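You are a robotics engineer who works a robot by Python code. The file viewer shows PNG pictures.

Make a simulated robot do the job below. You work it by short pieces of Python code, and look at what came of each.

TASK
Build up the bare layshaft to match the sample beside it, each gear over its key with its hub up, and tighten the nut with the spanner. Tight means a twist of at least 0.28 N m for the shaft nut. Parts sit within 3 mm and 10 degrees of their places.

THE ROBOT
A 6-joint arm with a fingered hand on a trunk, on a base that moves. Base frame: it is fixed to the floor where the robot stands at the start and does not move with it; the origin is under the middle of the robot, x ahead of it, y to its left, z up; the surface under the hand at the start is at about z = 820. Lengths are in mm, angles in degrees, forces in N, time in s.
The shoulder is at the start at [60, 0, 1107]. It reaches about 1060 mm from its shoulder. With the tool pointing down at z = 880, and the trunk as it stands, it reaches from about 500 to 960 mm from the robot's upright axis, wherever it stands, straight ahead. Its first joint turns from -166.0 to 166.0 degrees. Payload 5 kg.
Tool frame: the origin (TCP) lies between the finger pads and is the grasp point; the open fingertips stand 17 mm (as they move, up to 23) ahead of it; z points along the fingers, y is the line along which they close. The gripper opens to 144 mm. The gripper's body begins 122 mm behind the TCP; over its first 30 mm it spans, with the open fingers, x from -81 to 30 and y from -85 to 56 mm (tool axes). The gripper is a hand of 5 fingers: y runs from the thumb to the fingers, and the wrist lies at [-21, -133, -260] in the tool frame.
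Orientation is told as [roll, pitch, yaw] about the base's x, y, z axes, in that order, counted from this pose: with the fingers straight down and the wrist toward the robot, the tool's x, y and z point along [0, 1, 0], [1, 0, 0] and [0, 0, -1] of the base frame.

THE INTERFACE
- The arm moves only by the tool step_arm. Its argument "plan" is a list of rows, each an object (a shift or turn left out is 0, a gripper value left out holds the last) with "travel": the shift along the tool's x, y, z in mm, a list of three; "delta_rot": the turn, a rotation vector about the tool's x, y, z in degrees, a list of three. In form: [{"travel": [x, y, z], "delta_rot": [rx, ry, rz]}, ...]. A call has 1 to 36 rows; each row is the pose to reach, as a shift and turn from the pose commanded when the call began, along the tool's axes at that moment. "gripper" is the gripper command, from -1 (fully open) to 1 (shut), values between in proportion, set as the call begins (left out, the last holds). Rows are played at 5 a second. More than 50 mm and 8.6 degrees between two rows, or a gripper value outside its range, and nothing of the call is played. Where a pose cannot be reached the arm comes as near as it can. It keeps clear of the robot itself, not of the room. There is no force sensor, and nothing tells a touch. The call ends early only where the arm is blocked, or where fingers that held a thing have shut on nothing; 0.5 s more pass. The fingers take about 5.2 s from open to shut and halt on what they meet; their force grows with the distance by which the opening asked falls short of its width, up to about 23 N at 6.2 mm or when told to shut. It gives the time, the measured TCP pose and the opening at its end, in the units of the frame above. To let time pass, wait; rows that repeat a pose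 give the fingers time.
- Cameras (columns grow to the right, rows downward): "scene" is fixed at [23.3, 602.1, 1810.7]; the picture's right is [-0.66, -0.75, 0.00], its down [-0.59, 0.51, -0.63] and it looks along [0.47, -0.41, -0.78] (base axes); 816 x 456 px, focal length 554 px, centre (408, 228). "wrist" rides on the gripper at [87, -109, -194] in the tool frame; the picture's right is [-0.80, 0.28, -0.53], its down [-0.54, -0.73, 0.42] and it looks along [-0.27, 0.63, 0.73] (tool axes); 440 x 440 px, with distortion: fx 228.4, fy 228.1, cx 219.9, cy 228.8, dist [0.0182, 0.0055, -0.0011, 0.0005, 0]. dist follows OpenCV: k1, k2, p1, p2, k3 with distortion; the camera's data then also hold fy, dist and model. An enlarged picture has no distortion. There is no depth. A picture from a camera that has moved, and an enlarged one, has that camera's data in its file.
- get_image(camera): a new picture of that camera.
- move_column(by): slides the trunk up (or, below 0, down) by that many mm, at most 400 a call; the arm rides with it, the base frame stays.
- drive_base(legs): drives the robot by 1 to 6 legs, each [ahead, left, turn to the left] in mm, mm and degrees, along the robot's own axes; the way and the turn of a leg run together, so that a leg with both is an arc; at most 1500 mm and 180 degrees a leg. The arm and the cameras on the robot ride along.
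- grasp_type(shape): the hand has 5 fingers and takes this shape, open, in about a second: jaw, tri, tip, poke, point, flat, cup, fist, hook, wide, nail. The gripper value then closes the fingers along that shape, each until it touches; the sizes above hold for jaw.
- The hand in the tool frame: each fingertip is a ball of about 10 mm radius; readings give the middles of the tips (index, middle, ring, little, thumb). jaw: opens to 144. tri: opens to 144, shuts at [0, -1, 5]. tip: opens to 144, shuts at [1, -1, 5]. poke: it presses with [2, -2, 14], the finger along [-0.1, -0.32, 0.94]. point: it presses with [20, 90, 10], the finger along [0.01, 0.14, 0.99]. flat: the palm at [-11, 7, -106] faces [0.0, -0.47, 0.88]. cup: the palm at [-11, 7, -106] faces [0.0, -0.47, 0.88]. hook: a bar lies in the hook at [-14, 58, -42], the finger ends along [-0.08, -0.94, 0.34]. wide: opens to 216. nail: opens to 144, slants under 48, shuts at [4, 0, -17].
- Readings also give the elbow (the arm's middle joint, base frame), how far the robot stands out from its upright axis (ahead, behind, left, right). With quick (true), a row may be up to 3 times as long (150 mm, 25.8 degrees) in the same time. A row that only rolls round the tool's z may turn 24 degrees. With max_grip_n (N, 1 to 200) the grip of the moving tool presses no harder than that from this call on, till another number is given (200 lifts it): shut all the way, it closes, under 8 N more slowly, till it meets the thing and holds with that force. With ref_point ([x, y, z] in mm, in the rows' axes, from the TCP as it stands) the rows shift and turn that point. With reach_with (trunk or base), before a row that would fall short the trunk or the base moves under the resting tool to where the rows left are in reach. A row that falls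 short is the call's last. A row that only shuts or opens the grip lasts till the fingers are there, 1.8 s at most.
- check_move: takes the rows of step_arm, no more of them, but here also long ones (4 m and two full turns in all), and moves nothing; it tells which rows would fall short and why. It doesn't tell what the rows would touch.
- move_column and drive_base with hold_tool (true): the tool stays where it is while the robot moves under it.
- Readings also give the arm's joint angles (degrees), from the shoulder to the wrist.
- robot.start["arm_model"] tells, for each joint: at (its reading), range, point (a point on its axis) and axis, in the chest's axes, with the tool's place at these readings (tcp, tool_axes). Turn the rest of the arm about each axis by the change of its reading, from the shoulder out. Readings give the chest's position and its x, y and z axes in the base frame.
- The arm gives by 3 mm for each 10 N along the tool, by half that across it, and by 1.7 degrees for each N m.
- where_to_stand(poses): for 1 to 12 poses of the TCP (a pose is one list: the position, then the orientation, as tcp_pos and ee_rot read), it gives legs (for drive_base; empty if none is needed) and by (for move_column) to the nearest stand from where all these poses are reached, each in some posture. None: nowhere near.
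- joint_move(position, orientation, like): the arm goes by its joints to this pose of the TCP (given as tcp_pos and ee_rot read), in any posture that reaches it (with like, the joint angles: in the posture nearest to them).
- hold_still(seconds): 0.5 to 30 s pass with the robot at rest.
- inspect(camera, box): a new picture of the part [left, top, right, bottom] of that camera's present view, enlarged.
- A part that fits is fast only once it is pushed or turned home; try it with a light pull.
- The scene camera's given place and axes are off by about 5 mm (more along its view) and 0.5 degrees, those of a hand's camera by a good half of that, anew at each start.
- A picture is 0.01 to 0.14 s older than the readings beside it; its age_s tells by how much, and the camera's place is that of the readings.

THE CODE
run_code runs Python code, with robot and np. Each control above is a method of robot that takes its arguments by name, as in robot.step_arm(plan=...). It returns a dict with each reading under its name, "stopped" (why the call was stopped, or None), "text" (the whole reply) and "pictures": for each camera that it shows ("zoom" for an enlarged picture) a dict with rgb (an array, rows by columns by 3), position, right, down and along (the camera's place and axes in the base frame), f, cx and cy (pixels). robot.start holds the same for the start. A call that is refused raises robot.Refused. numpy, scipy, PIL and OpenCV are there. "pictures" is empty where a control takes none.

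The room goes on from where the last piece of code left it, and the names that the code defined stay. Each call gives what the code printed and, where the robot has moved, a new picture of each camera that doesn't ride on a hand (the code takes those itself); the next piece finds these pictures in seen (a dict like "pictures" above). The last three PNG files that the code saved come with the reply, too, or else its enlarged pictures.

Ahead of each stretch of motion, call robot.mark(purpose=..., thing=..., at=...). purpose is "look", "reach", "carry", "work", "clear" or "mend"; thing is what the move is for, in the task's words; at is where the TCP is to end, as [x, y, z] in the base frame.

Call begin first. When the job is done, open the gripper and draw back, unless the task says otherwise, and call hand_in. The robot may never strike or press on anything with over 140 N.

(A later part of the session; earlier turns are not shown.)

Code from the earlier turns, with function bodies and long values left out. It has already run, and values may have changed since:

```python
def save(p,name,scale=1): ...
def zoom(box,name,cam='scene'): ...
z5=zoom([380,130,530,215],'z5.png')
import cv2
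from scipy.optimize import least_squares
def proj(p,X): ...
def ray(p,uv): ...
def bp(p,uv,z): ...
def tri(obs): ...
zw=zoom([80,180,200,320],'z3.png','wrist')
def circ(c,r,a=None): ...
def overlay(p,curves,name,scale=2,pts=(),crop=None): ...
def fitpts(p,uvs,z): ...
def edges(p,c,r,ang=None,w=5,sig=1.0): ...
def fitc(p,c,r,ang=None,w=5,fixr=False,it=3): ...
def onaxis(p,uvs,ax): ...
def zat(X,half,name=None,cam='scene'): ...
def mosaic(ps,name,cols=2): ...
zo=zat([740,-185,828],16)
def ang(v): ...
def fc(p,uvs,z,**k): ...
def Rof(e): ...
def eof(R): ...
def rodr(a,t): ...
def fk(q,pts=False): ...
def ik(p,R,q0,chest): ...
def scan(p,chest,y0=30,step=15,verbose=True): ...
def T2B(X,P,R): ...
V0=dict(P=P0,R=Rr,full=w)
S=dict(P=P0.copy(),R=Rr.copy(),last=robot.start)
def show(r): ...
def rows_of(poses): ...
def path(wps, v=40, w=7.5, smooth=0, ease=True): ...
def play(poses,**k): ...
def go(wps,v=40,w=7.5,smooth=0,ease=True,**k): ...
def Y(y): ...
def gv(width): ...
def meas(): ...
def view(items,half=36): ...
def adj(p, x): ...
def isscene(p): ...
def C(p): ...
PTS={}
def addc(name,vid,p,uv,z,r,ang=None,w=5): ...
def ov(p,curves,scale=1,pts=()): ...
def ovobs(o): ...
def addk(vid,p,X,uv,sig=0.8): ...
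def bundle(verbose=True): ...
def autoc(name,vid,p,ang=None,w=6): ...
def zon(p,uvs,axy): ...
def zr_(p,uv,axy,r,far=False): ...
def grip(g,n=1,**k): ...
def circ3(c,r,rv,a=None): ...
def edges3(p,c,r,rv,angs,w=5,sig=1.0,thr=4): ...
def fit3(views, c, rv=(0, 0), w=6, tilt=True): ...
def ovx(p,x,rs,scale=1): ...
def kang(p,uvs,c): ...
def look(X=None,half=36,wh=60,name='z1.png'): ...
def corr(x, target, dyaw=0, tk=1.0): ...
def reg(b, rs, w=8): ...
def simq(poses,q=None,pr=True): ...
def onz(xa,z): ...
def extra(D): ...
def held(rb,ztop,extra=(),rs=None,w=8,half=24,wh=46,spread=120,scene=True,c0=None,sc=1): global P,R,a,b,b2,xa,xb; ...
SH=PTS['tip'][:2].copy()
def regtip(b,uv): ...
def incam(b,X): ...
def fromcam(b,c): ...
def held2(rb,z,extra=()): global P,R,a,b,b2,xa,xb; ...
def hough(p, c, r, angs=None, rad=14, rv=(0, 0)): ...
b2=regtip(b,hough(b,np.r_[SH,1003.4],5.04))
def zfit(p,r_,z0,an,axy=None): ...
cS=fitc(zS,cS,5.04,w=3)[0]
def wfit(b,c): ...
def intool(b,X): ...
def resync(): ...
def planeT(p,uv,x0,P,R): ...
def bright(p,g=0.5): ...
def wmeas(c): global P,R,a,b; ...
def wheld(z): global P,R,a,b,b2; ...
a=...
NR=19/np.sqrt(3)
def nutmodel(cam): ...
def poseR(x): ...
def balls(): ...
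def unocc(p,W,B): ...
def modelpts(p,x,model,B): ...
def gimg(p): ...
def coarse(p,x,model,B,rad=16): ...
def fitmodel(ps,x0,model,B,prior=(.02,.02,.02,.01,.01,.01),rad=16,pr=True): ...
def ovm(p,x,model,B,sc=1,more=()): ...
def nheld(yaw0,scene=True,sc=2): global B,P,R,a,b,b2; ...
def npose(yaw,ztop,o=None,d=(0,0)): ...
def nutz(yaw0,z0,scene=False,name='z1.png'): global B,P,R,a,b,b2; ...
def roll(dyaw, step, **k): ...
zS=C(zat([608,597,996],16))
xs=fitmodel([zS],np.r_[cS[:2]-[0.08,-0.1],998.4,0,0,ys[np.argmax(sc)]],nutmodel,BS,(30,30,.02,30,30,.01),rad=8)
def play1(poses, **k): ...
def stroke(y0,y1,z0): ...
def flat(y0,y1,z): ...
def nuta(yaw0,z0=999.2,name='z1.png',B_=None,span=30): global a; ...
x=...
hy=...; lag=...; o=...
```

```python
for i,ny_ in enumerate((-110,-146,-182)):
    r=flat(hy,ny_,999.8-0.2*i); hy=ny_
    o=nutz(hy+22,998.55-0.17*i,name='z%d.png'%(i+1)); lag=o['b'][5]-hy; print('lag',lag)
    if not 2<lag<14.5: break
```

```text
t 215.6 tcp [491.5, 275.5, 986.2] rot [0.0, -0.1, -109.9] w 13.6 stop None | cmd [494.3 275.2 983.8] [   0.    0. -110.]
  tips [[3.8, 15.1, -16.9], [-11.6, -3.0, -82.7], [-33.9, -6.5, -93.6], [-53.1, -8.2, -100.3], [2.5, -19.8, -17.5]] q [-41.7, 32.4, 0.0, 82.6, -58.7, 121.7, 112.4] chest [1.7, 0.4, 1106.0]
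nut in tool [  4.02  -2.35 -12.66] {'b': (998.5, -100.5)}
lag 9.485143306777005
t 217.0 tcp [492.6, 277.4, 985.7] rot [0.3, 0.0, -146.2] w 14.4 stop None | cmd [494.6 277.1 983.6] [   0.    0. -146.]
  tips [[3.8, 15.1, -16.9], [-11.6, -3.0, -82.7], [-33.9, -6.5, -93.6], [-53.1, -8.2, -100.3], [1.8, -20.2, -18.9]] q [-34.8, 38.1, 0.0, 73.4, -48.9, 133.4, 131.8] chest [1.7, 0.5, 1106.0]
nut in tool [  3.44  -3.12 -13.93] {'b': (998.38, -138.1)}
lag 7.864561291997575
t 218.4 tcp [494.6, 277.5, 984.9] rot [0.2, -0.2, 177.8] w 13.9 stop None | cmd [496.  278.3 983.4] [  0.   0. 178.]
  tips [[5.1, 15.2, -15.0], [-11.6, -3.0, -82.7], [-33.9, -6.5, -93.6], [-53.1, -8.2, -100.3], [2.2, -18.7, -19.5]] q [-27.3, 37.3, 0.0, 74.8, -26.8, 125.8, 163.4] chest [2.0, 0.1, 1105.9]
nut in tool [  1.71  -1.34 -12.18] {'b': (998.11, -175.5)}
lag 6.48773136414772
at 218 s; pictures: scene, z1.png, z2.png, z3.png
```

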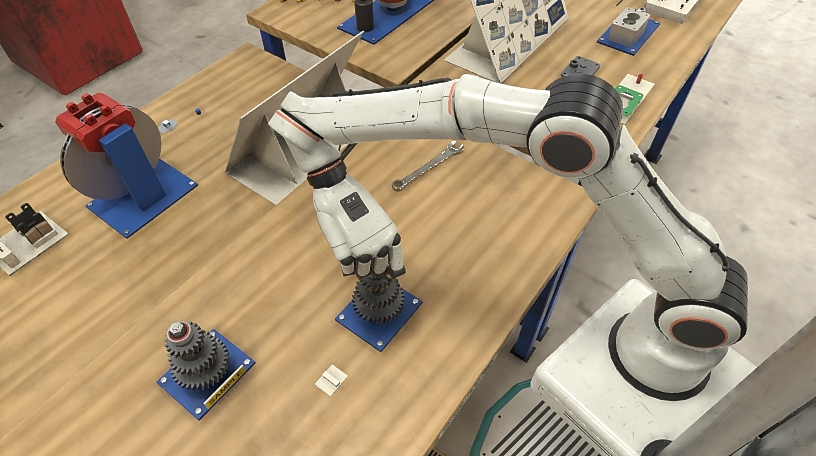

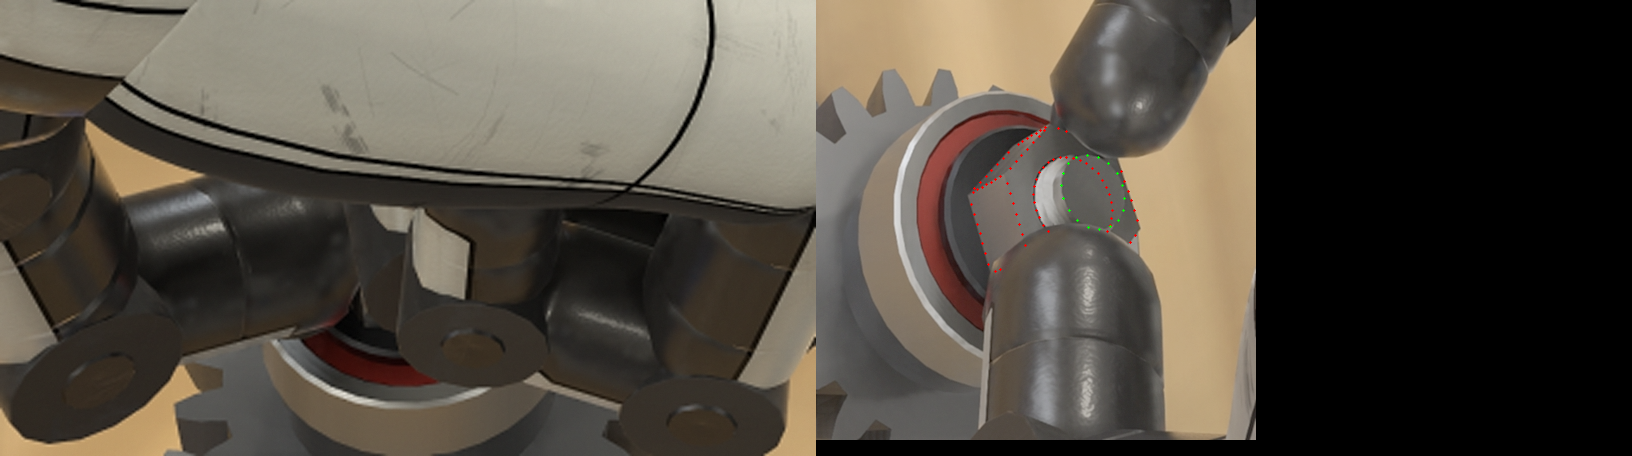

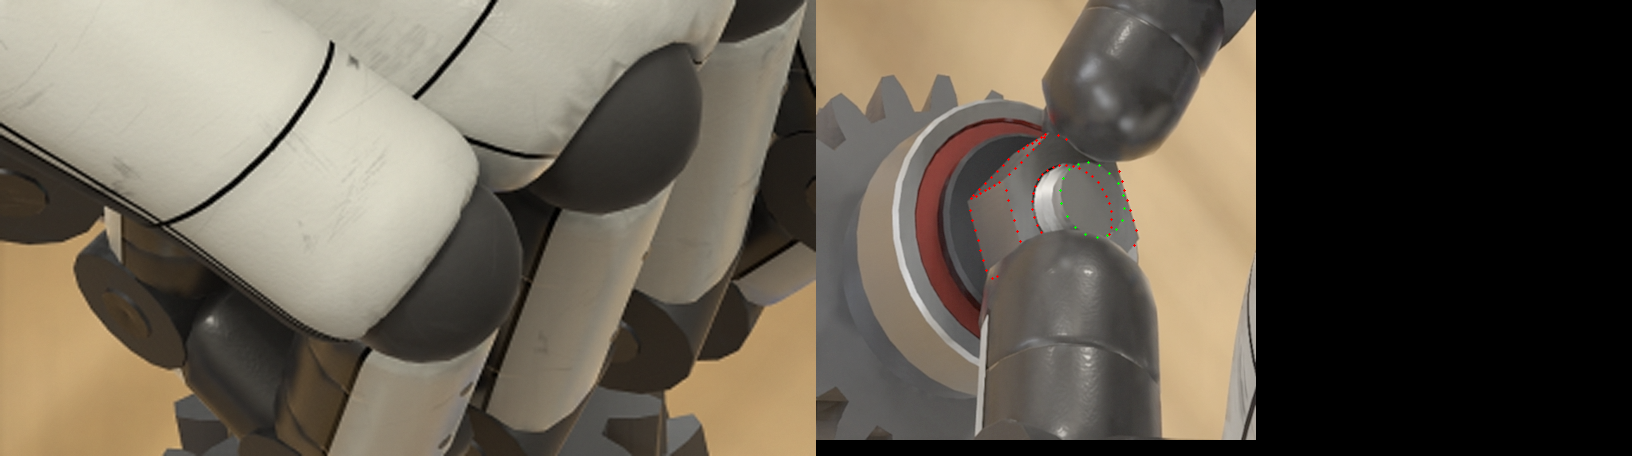

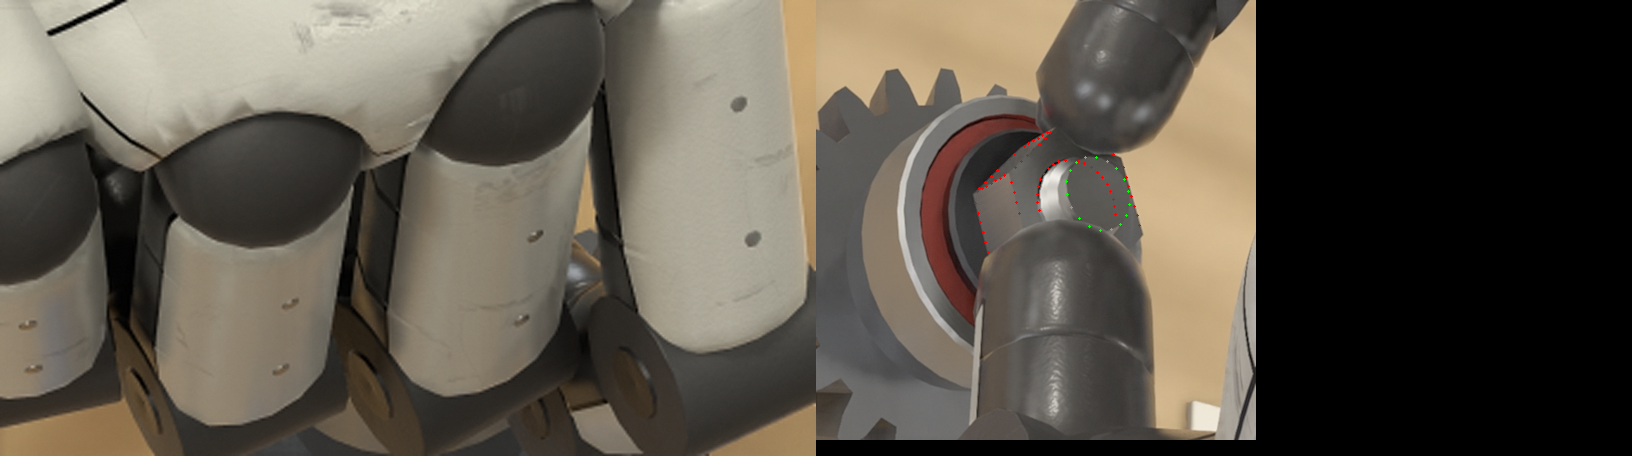

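```python
r=grip(gv(30))
o=nutz(-175.5,998.1,name=None); bW=b2; xW=o['b']
r=roll(o['b'][5]+240+182,21); y0=o['b'][5]+240
x=nuta(y0,998.2,name=None); aW=a
o=nutz(y0,998.1,name=None); bW2=b2
def crop(p,X,h,sc):
    u=proj(p,X)[0].astype(int); im=bright(p,.55)[max(0,u[1]-h):u[1]+h,max(0,u[0]-h):u[0]+h]; print(u-h); return cv2.resize(im,None,fx=sc,fy=sc,interpolation=cv2.INTER_CUBIC)
mosaic([crop(aW,np.r_[SH,990],140,3),crop(zS,np.r_[cS[:2],990],140,3),crop(bW,np.r_[SH,990],140,3),crop(bW2,np.r_[SH,990],140,3)],'z1.png')
```

```text
t 219.9 tcp [494.6, 277.1, 984.0] rot [-0.1, -0.2, 177.9] w 30.0 stop None | cmd [496.  278.3 983.4] [  0.   0. 178.]
  tips [[3.2, 25.7, -16.6], [-12.3, -5.7, -68.2], [-34.8, -10.2, -79.2], [-51.5, -12.7, -87.5], [2.7, -26.8, -17.9]] q [-27.1, 37.1, 0.0, 75.3, -26.3, 125.1, 163.3] chest [0.8, 1.3, 1106.4]
nut in tool [  1.16  -1.84 -15.21] {'b': (998.13, -175.3)}
t 224.3 tcp [499.9, 274.7, 983.0] rot [0.1, 0.0, 64.7] w 30.0 stop None | cmd [500.4 275.7 983.4] [ 0.   0.  64.7]
  tips [[3.2, 25.7, -16.6], [-11.2, -5.7, -67.1], [-34.8, -10.2, -79.2], [-51.5, -12.7, -87.5], [2.7, -26.8, -17.9]] q [-19.7, 5.4, 0.0, 120.7, 36.7, 41.3, -90.8] chest [0.3, 0.9, 1106.4]
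pose [497.31 275.6  998.31  -0.    -0.    64.6 ] res 0.032 [86]
nut in tool [  3.     0.05 -14.72] {'b': (998.21, 64.7)}
[268 121]
[286 116]
[85 79]
[80 89]
at 224 s; pictures: scene, z1.png
```

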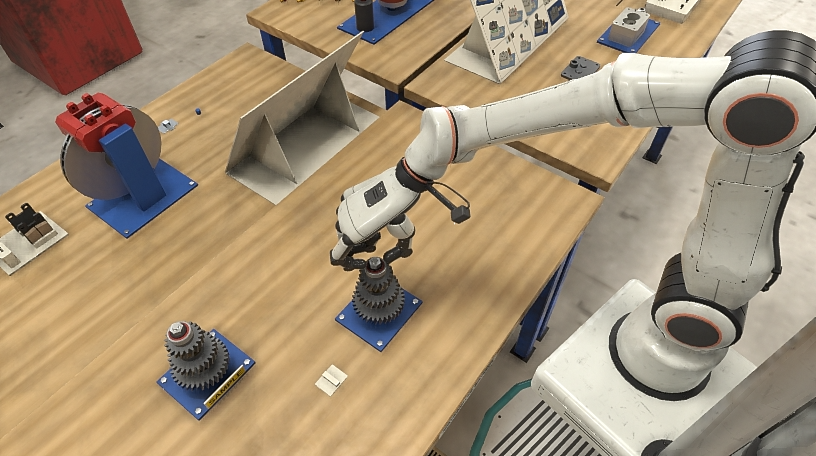

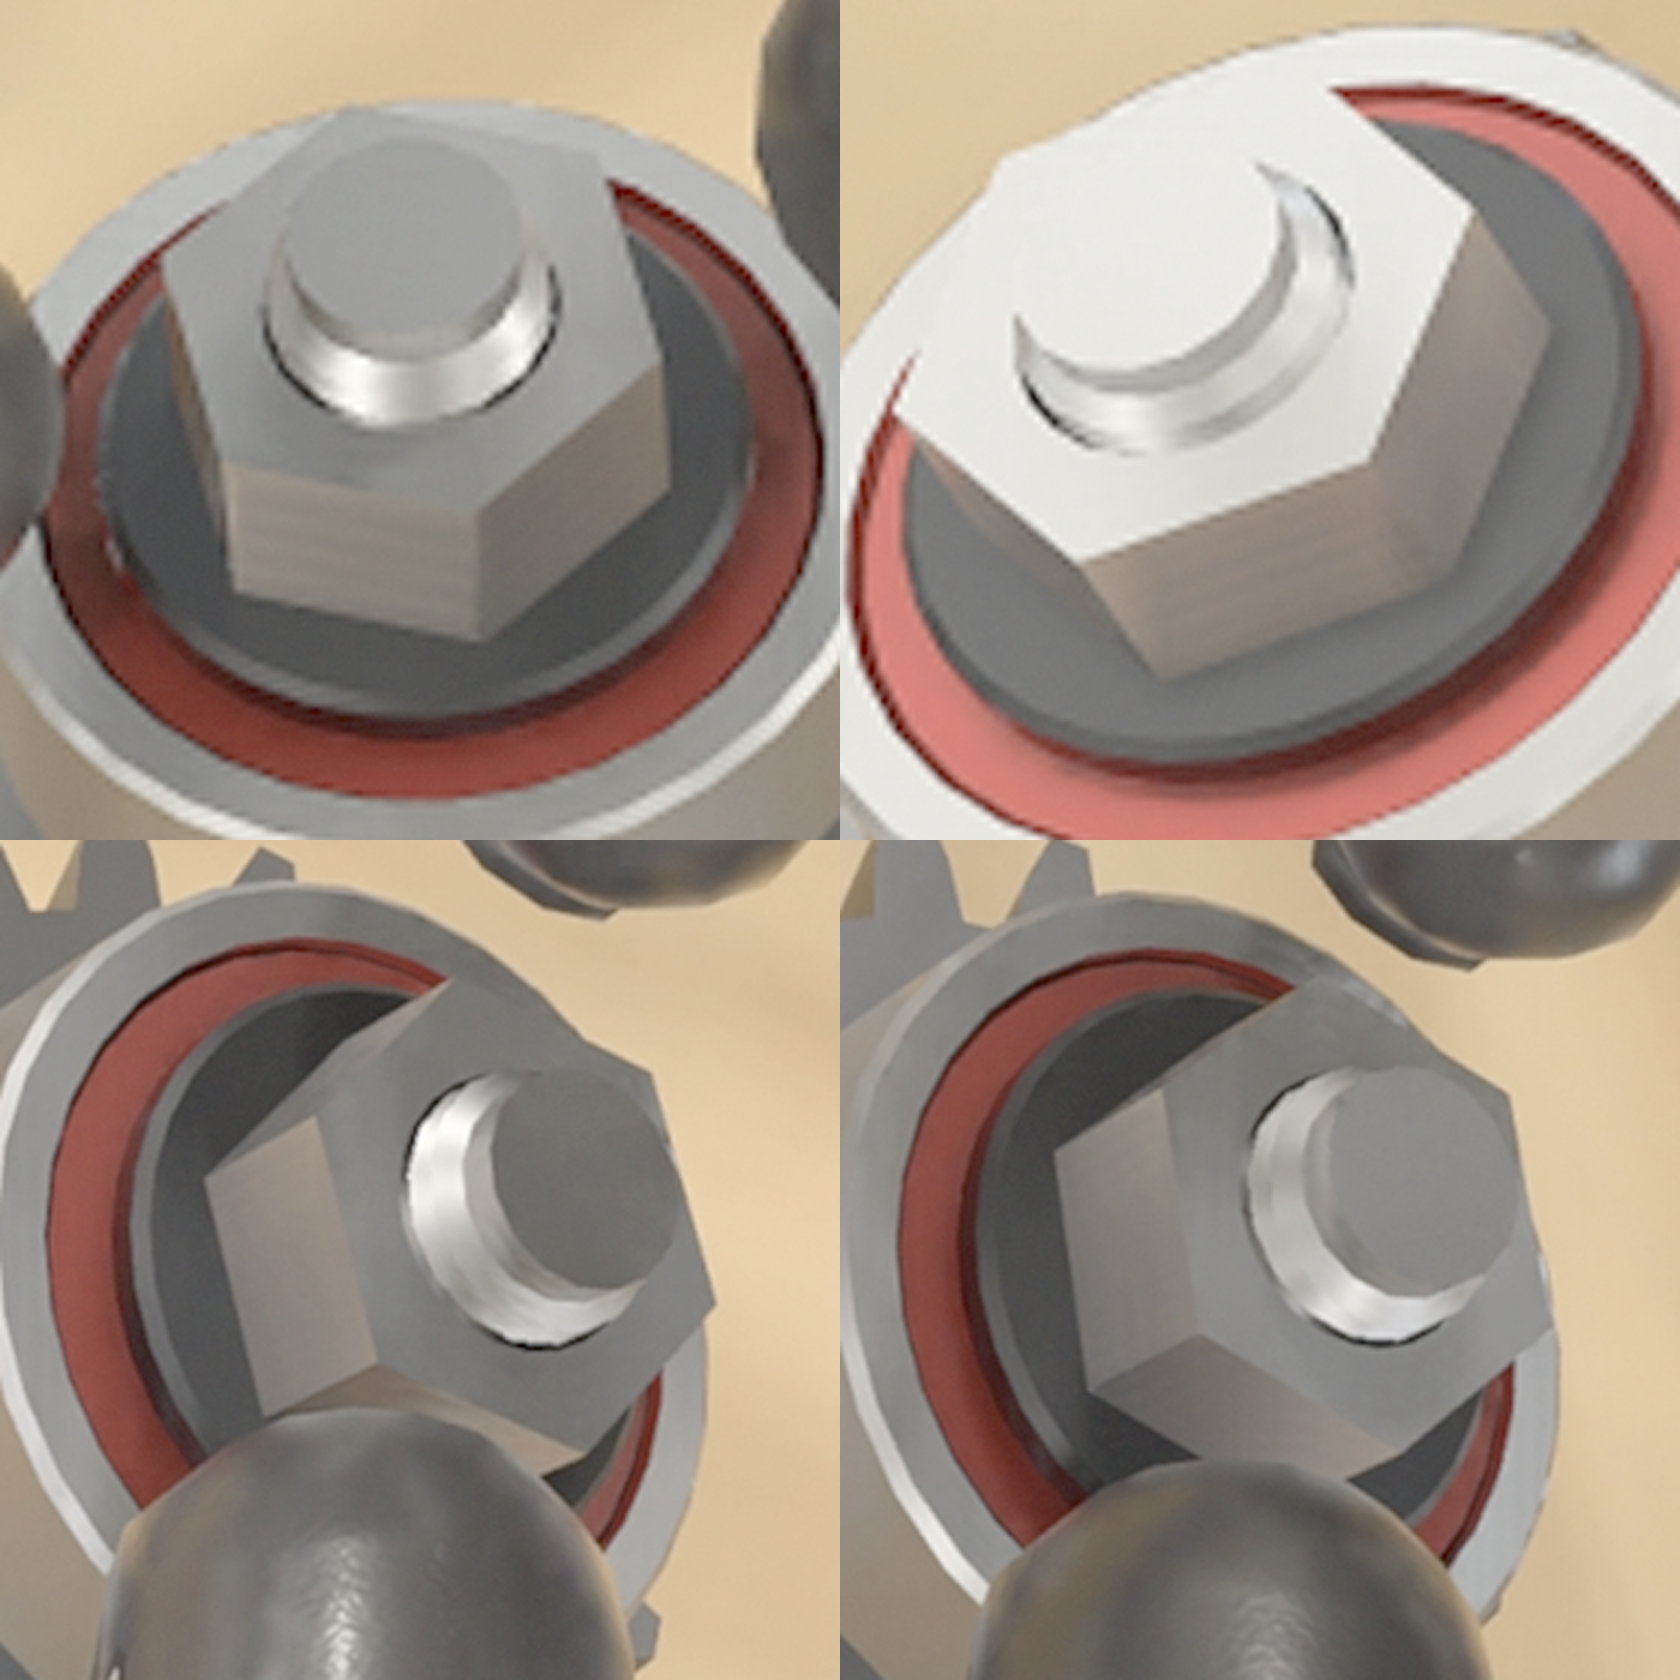

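```python
def uvs(o_,pts,sh=(0,0)): return [(o_[0]+(u-sh[0])/3,o_[1]+(v-sh[1])/3) for u,v in pts]
D=[(aW,uvs((268,121),[(430,697),(270,668),(590,650),(715,510)])),(bW,uvs((85,79),[(152,1200),(180,1080),(250,1008),(330,988),(175,1350)],(0,840))),(bW2,uvs((80,89),[(997,1220),(1020,1100),(1090,1018),(1170,996),(1030,1380),(1080,1460),(1478,1420)],(840,840)))]
s=least_squares(lambda y:[np.linalg.norm(bp(p_,u,y[2])[:2]-y[:2])-y[3] for p_,U in D for u in U],[*SH,988,13.4]);print('washer face',s.x-np.r_[SH,0,0],np.abs(s.fun).max())
print('nut bottom',[zr_(dict(aW),u,SH,NR) if 0 else None for u in []])
def zr2(p,uv,axy,r):
    o,d=ray(p,uv); a_=d[:2]@d[:2]; b_=2*d[:2]@(o[:2]-axy[:2]); c_=((o[:2]-axy[:2])**2).sum()-r*r
    return round(float((o+d*(-b_-np.sqrt(max(b_*b_-4*a_*c_,0)))/2/a_)[2]),2)
print('own nut bottom',[zr2(aW,u,SH,NR) for u in uvs((268,121),[(480,642),(235,590)])],[zr2(bW,u,SH,NR) for u in uvs((85,79),[(205,1180)],(0,840))],[zr2(bW2,u,SH,NR) for u in uvs((80,89),[(1055,1152),(1089,1390)],(840,840))])
print('sample nut bottom',[zr2(zS,u,xs,NR) for u in uvs((286,116),[(1160,681),(1440,582)],(840,0))],'washer',[zr2(zS,u,xs,s.x[3]) for u in uvs((286,116),[(1180,738),(1400,680),(1580,490)],(840,0))])
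```

```text
washer face [  0.03  -0.17 988.89  13.56] 0.43468500586021186
nut bottom []
own nut bottom [988.83, 988.83] [988.59] [988.58, 988.62]
sample nut bottom [989.66, 989.7] washer [990.02, 989.56, 989.95]
at 224 s; pictures: none, as the robot has not moved
```

```python
NY=64.65
zo2=C(zat([738,-180,828],13)); zm=C(zat([738,-90,828],30)); zr2_=C(zat([737,0,828],13))
def rect(p,z,x0,x1,y0,y1,s):
    xs_,ys_=np.meshgrid(np.arange(x1,x0,-1/s),np.arange(y1,y0,-1/s),indexing='ij')
    U=proj(p,np.c_[xs_.ravel(),ys_.ravel(),np.full(xs_.size,z)]).astype(np.float32)-.5
    return cv2.remap(np.asarray(p['rgb']).astype(np.uint8),U[:,0].reshape(xs_.shape),U[:,1].reshape(xs_.shape),cv2.INTER_CUBIC)
mosaic([cv2.resize(zo2['rgb'],None,fx=2,fy=2,interpolation=cv2.INTER_CUBIC)],'z1.png',1)
mosaic([cv2.resize(V0['open']['rgb'][110:290,90:270],None,fx=5,fy=5,interpolation=cv2.INTER_CUBIC),cv2.resize(V0['ring']['rgb'][150:330,150:330],None,fx=5,fy=5,interpolation=cv2.INTER_CUBIC)],'z2.png',2)
mosaic([cv2.resize(zm['rgb'],None,fx=2,fy=2,interpolation=cv2.INTER_CUBIC),rect(zm,828,705,775,-215,45,6)],'z3.png',1)
```

```text
at 224 s; pictures: z1.png, z2.png, z3.png
```

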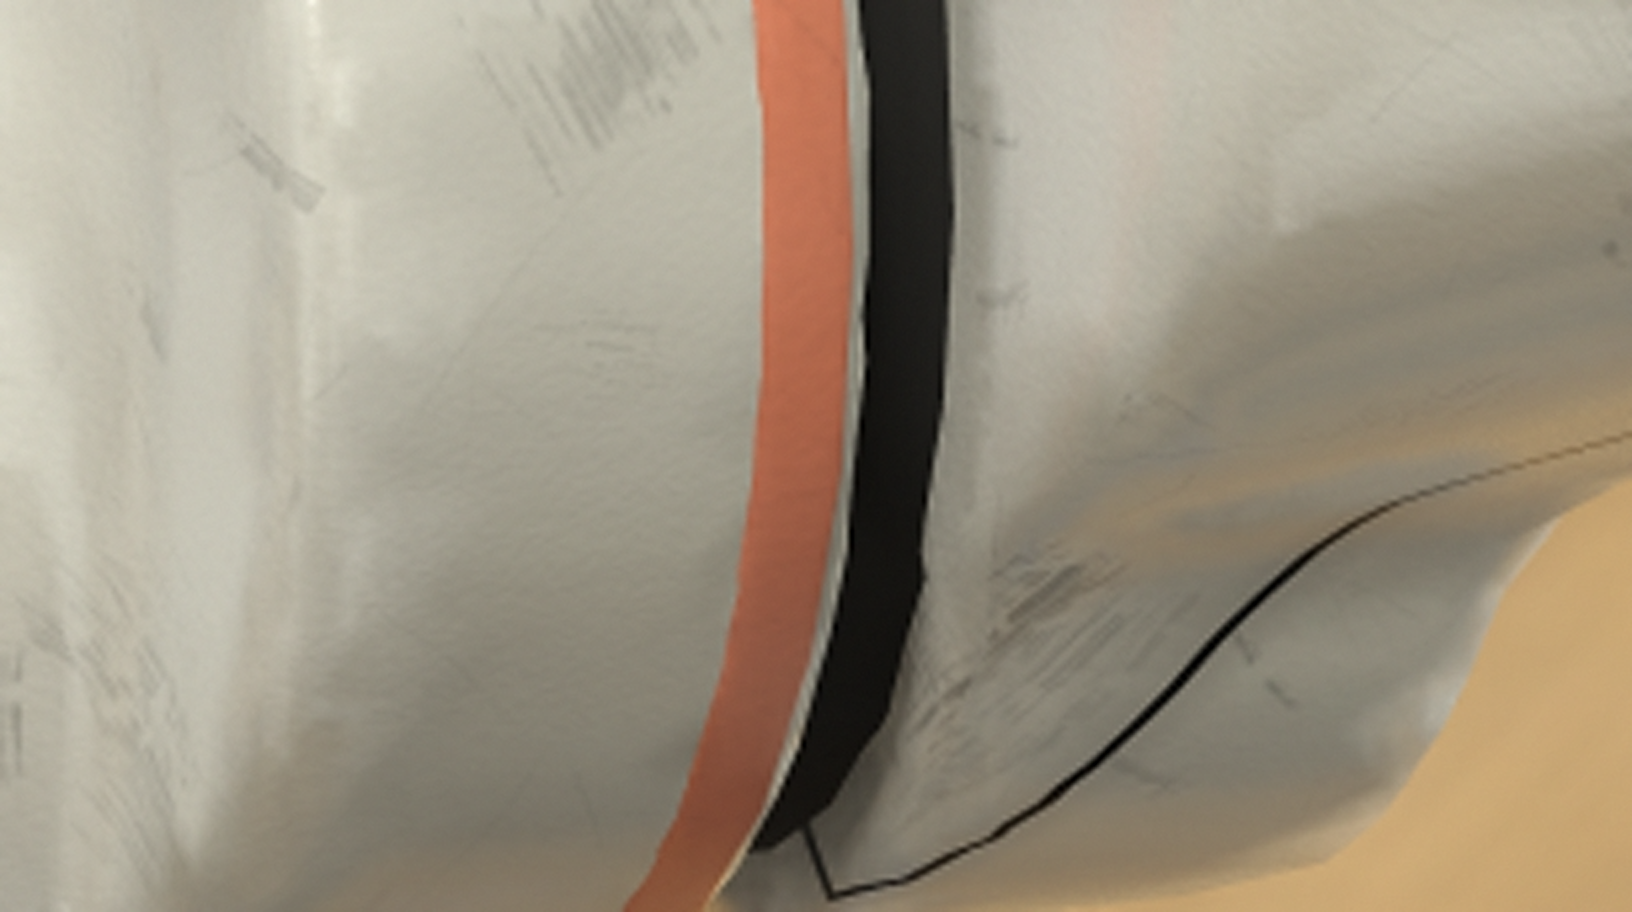

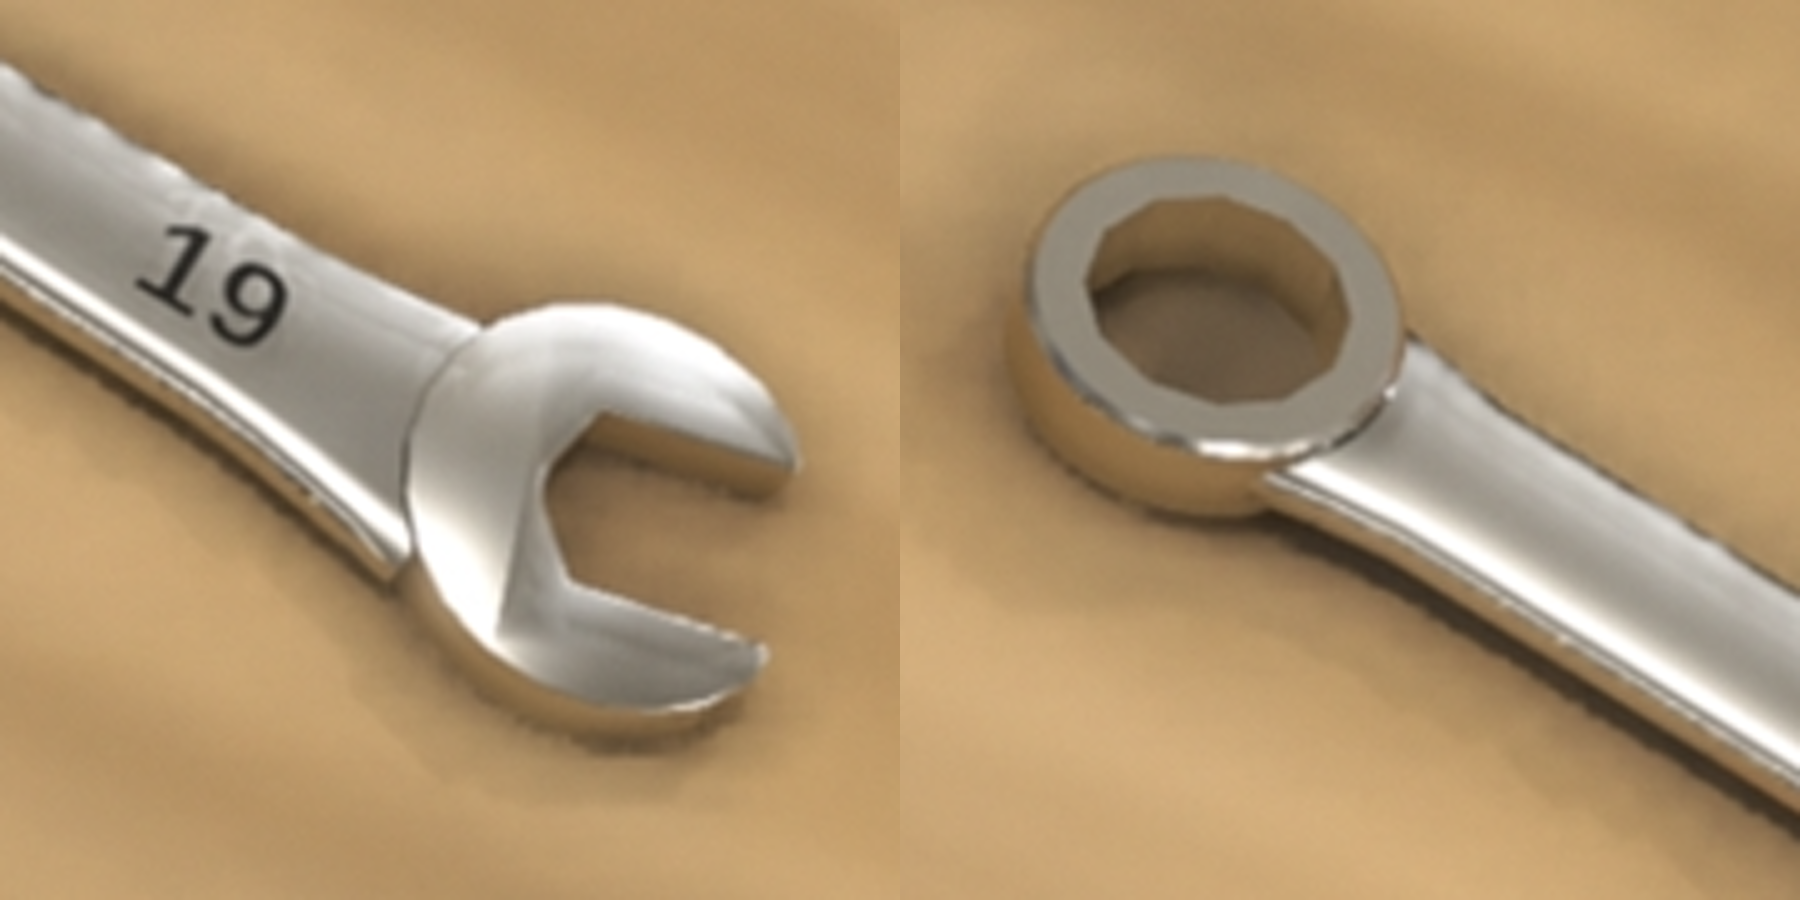

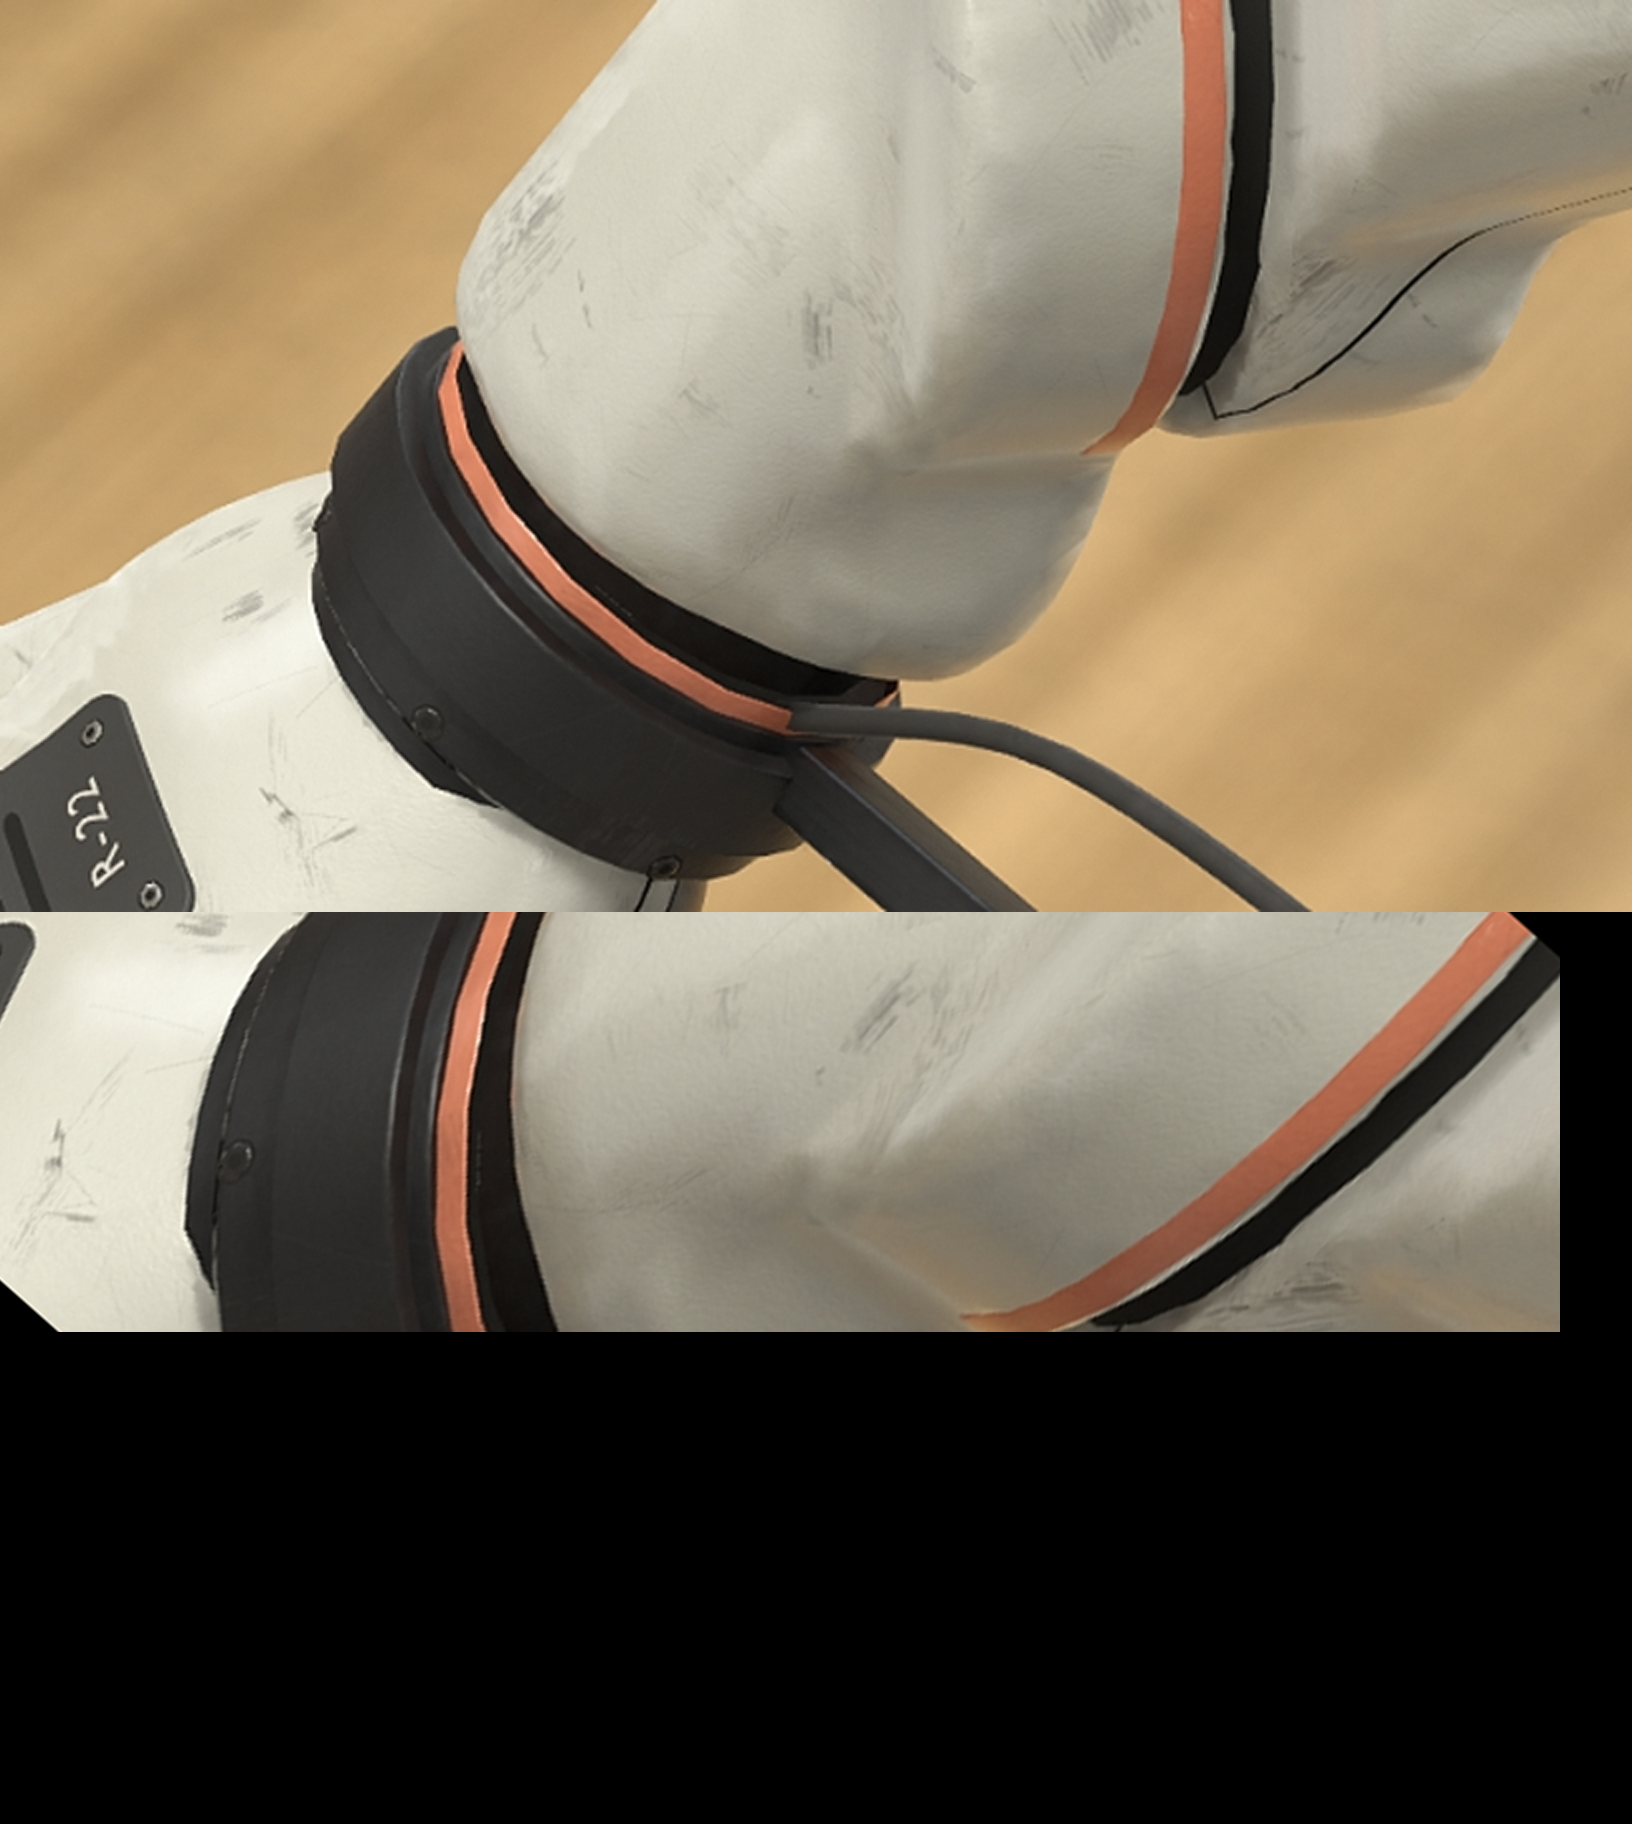

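```python
qa,qb=C(zo),C(V0['open'])
J={}
for n,u1,u2 in [('tipF',(416,144),(797,470)),('corF',(359,212),(603,411)),('back',(387,248),(540,478)),('corN',(456,248),(570,582)),('tipN',(514,184),(766,648))]:
    J[n],e=tri([(qa,u1),(qb,(90+u2[0]/5,110+u2[1]/5))]);print(n,J[n],round(e[0],2))
print('jaw dir',ang(J['tipF']-J['corF']),ang(J['tipN']-J['corN']),'width',np.linalg.norm(J['corF']-J['corN']),np.linalg.norm(J['tipF']-J['tipN']))
print('text 1',tri([(qa,(232,327)),(qb,(90+203/5,110+228/5))]),tri([(qa,(244,367)),(qb,(90+135/5,110+280/5))]))
o_,d_=ray(qb,(90+583/5,110+440/5));t_=(J['corF'][:2]-o_[:2])@d_[:2]/(d_[:2]@d_[:2]);print('jaw bottom',o_+t_*d_)
print(PTS['ring'])
mosaic([rect(C(z5),828,705,775,-215,45,6),rect(C(zw),828,705,775,-215,45,6)],'z1.png',1)
mosaic([cv2.resize(zo['rgb'][110:400,180:580],None,fx=3,fy=3,interpolation=cv2.INTER_CUBIC)],'z2.png',1)
```

```text
tipF [ 753.62 -193.92  827.67] 0.4
corF [ 748.32 -174.38  826.52] 0.33
back [ 738.74 -172.33  825.51] 0.21
corN [ 728.56 -179.41  828.4 ] 0.38
tipN [ 733.82 -199.38  828.17] 0.45
jaw dir 285.17294251041574 284.76587406788826 width 20.48223588521582 20.54603363460584
text 1 (array([ 737.92, -131.93,  832.57]), [np.float64(0.6325225287055912), np.float64(0.632522528705602)]) (array([ 731.64, -129.3 ,  828.73]), [np.float64(0.44150733536153675), np.float64(0.4415073353612939)])
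jaw bottom [ 748.25 -174.77  820.76]
[735.23  19.46 832.28  10.67]
at 224 s; pictures: z1.png, z2.png
```

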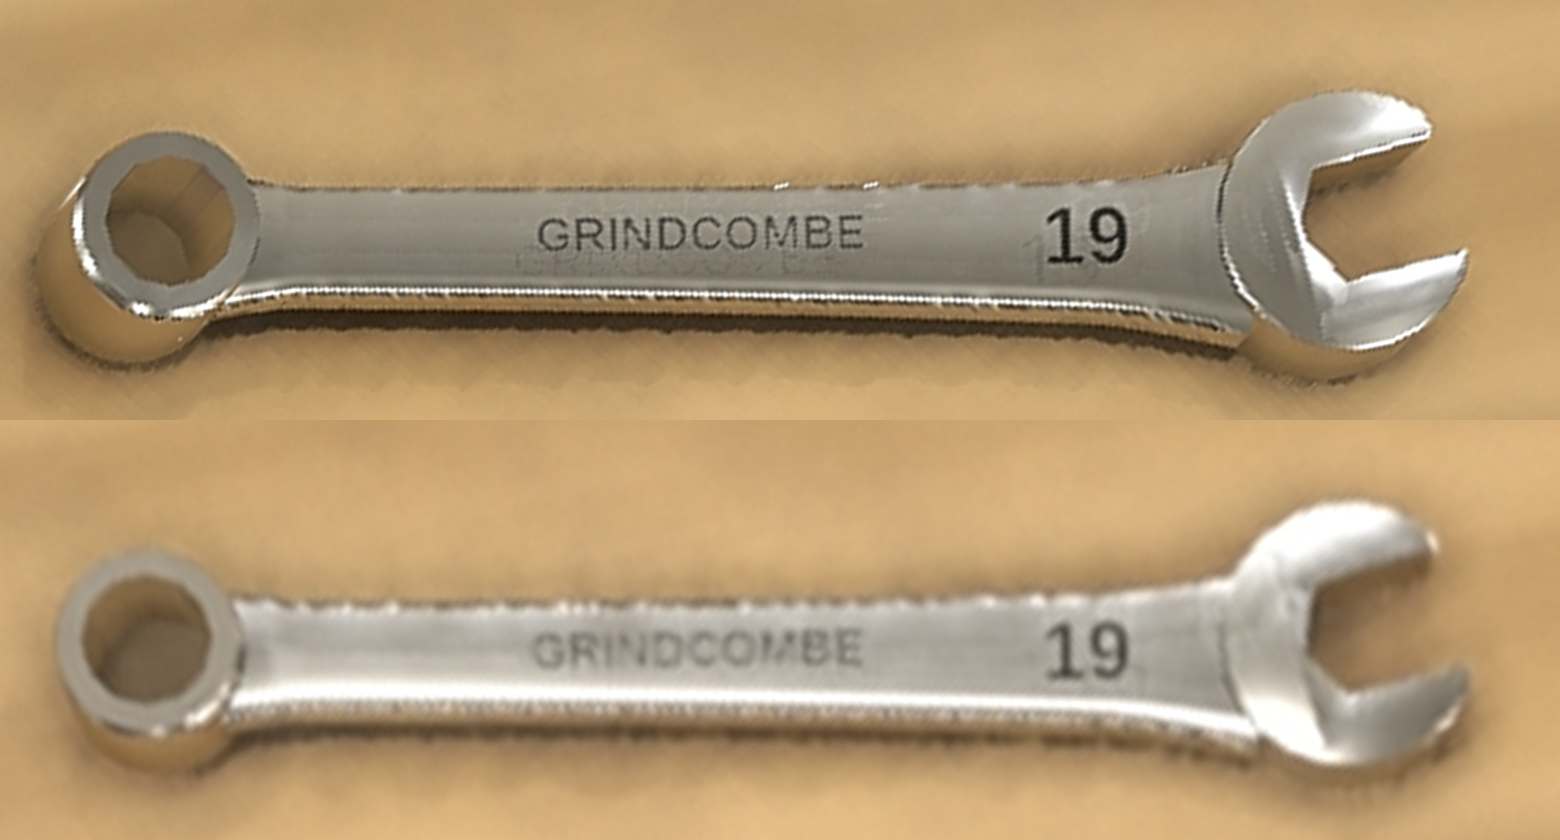

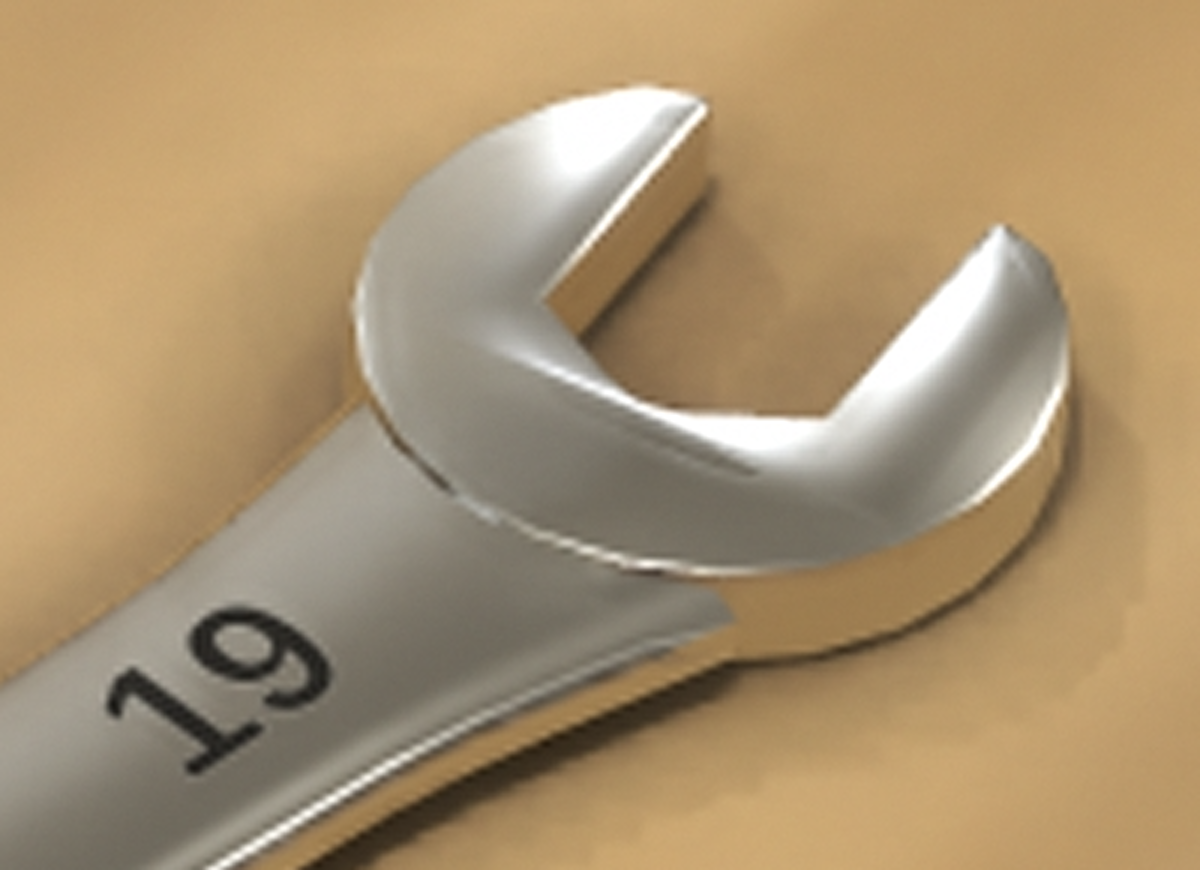

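```python
SG=np.array([735.6,-80,825.]); JC=np.array([739.9,-182.6,827.6]); tgS=SG[:2]-(Y(0)@np.array([3.2,-1.5,0]))[:2]
ps=path([(np.r_[S['P'][:2],1025],Y(62)),(np.r_[tgS+[-50,75],960],Y(12)),(np.r_[tgS,880],Y(0)),(np.r_[tgS,832],Y(0))],v=[20,45,40,18],smooth=1.6);Q=simq(ps);print(Q[-8:].round(0))
print(simq([(np.r_[tgS,812],Y(0))],q=Q[-1],pr=False)[-1])
jo=Y(0).T@(JC-np.r_[tgS,814]);print(jo)
q=Q[-1]
for t in np.linspace(0,1,12): q,e=ik(np.r_[tgS,900]*(1-t)+t*(np.r_[SH,998]-Y(-70)@jo),Y(-70*t),q,np.array(S['last']['chest position']))
print(simq([(np.r_[SH,998]-Y(y)@jo,Y(y)) for y in range(-70,-211,-20)],q=q).round(0))
```

```text
n 18 err 0.0 maxstep [4. 4. 0. 3. 6. 3. 6.] min [-20.   2.   0. 100.  26.  11. -91.] max [ 11.  37.   0. 121.  42.  43. -44.] end [ 11.  37.   0. 100.  42.  11. -56.]
[[  6.  18.   0. 108.  27.  25. -53.]
 [  8.  22.   0. 106.  26.  22. -50.]
 [  9.  26.   0. 103.  27.  19. -47.]
 [ 10.  31.   0. 101.  27.  16. -44.]
 [ 11.  33.   0. 100.  29.  14. -44.]
 [ 11.  35.   0. 100.  34.  13. -49.]
 [ 11.  37.   0. 100.  40.  11. -54.]
 [ 11.  37.   0. 100.  42.  11. -56.]]
[ 10.97  39.37   0.    99.5   52.48   9.29 -65.67]
[-99.4   2.8 -13.6]
n 8 err 41.97 maxstep [ 6.  7.  0. 10. 16. 14. 20.] min [-43.  23.   0.  65. -67. 102.  90.] max [-12.  43.   0.  98. -11. 135. 172.] end [-12.  23.   0.  98. -11. 113. 172.]
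[[-43.  36.   0.  77. -65. 102.  90.]
 [-43.  36.   0.  77. -65. 102.  90.]
 [-39.  41.   0.  69. -67. 116.  94.]
 [-34.  43.   0.  65. -67. 128. 100.]
 [-29.  43.   0.  66. -63. 135. 109.]
 [-25.  40.   0.  71. -54. 135. 125.]
 [-21.  35.   0.  79. -40. 129. 144.]
 [-17.  28.   0.  89. -24. 118. 164.]
 [-12.  23.   0.  98. -11. 113. 172.]]
at 224 s; pictures: none, as the robot has not moved
```

```python
robot.mark(purpose='reach',thing='spanner',at=[float(tgS[0]),float(tgS[1]),813])
r=play(ps,gripper=gv(30))
P,R=meas(); V7=view(dict(ring=PTS['ring'][:3],mid=list(SG)+[44],jaw=list(JC)+[40]))
tp=T2B(S['last']['fingertips'],P,R)
a=C(zat(SG-[0,9,0],30)); x=nuta(NY,998.3,name=None,B_=[]); an=a; a=C(zat(SG-[0,9,0],30))
line=np.array([[735.6+s*9.25,y,827.4] for s in (-1,1) for y in range(-120,-30,4)])
mosaic([V7['full'],ov(C(V7['ring']),[circ(PTS['ring'][:3],10.67,np.arange(0,360,15))]),ov(C(V7['mid']),[line],pts=tp),V7['jaw']],'z1.png',2)
mosaic([ov(a,[line],pts=tp),an],'z2.png')
```

```text
t 228.9 tcp [735.6, -85.3, 831.7] rot [0.1, 0.0, -0.1] w 30.0 stop None | cmd [737.1 -83.2 832. ] [0. 0. 0.]
  tips [[3.2, 25.7, -16.6], [-11.2, -5.7, -67.1], [-34.8, -10.2, -79.2], [-51.5, -12.7, -87.5], [2.7, -26.8, -17.9]] q [11.1, 36.8, 0.0, 100.1, 42.5, 10.9, -56.4] chest [0.9, 0.1, 1106.4]
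pose [497.31 275.6  998.26   0.    -0.    64.63] res 0.032 [93]
at 229 s; pictures: scene, z1.png, z2.png
```

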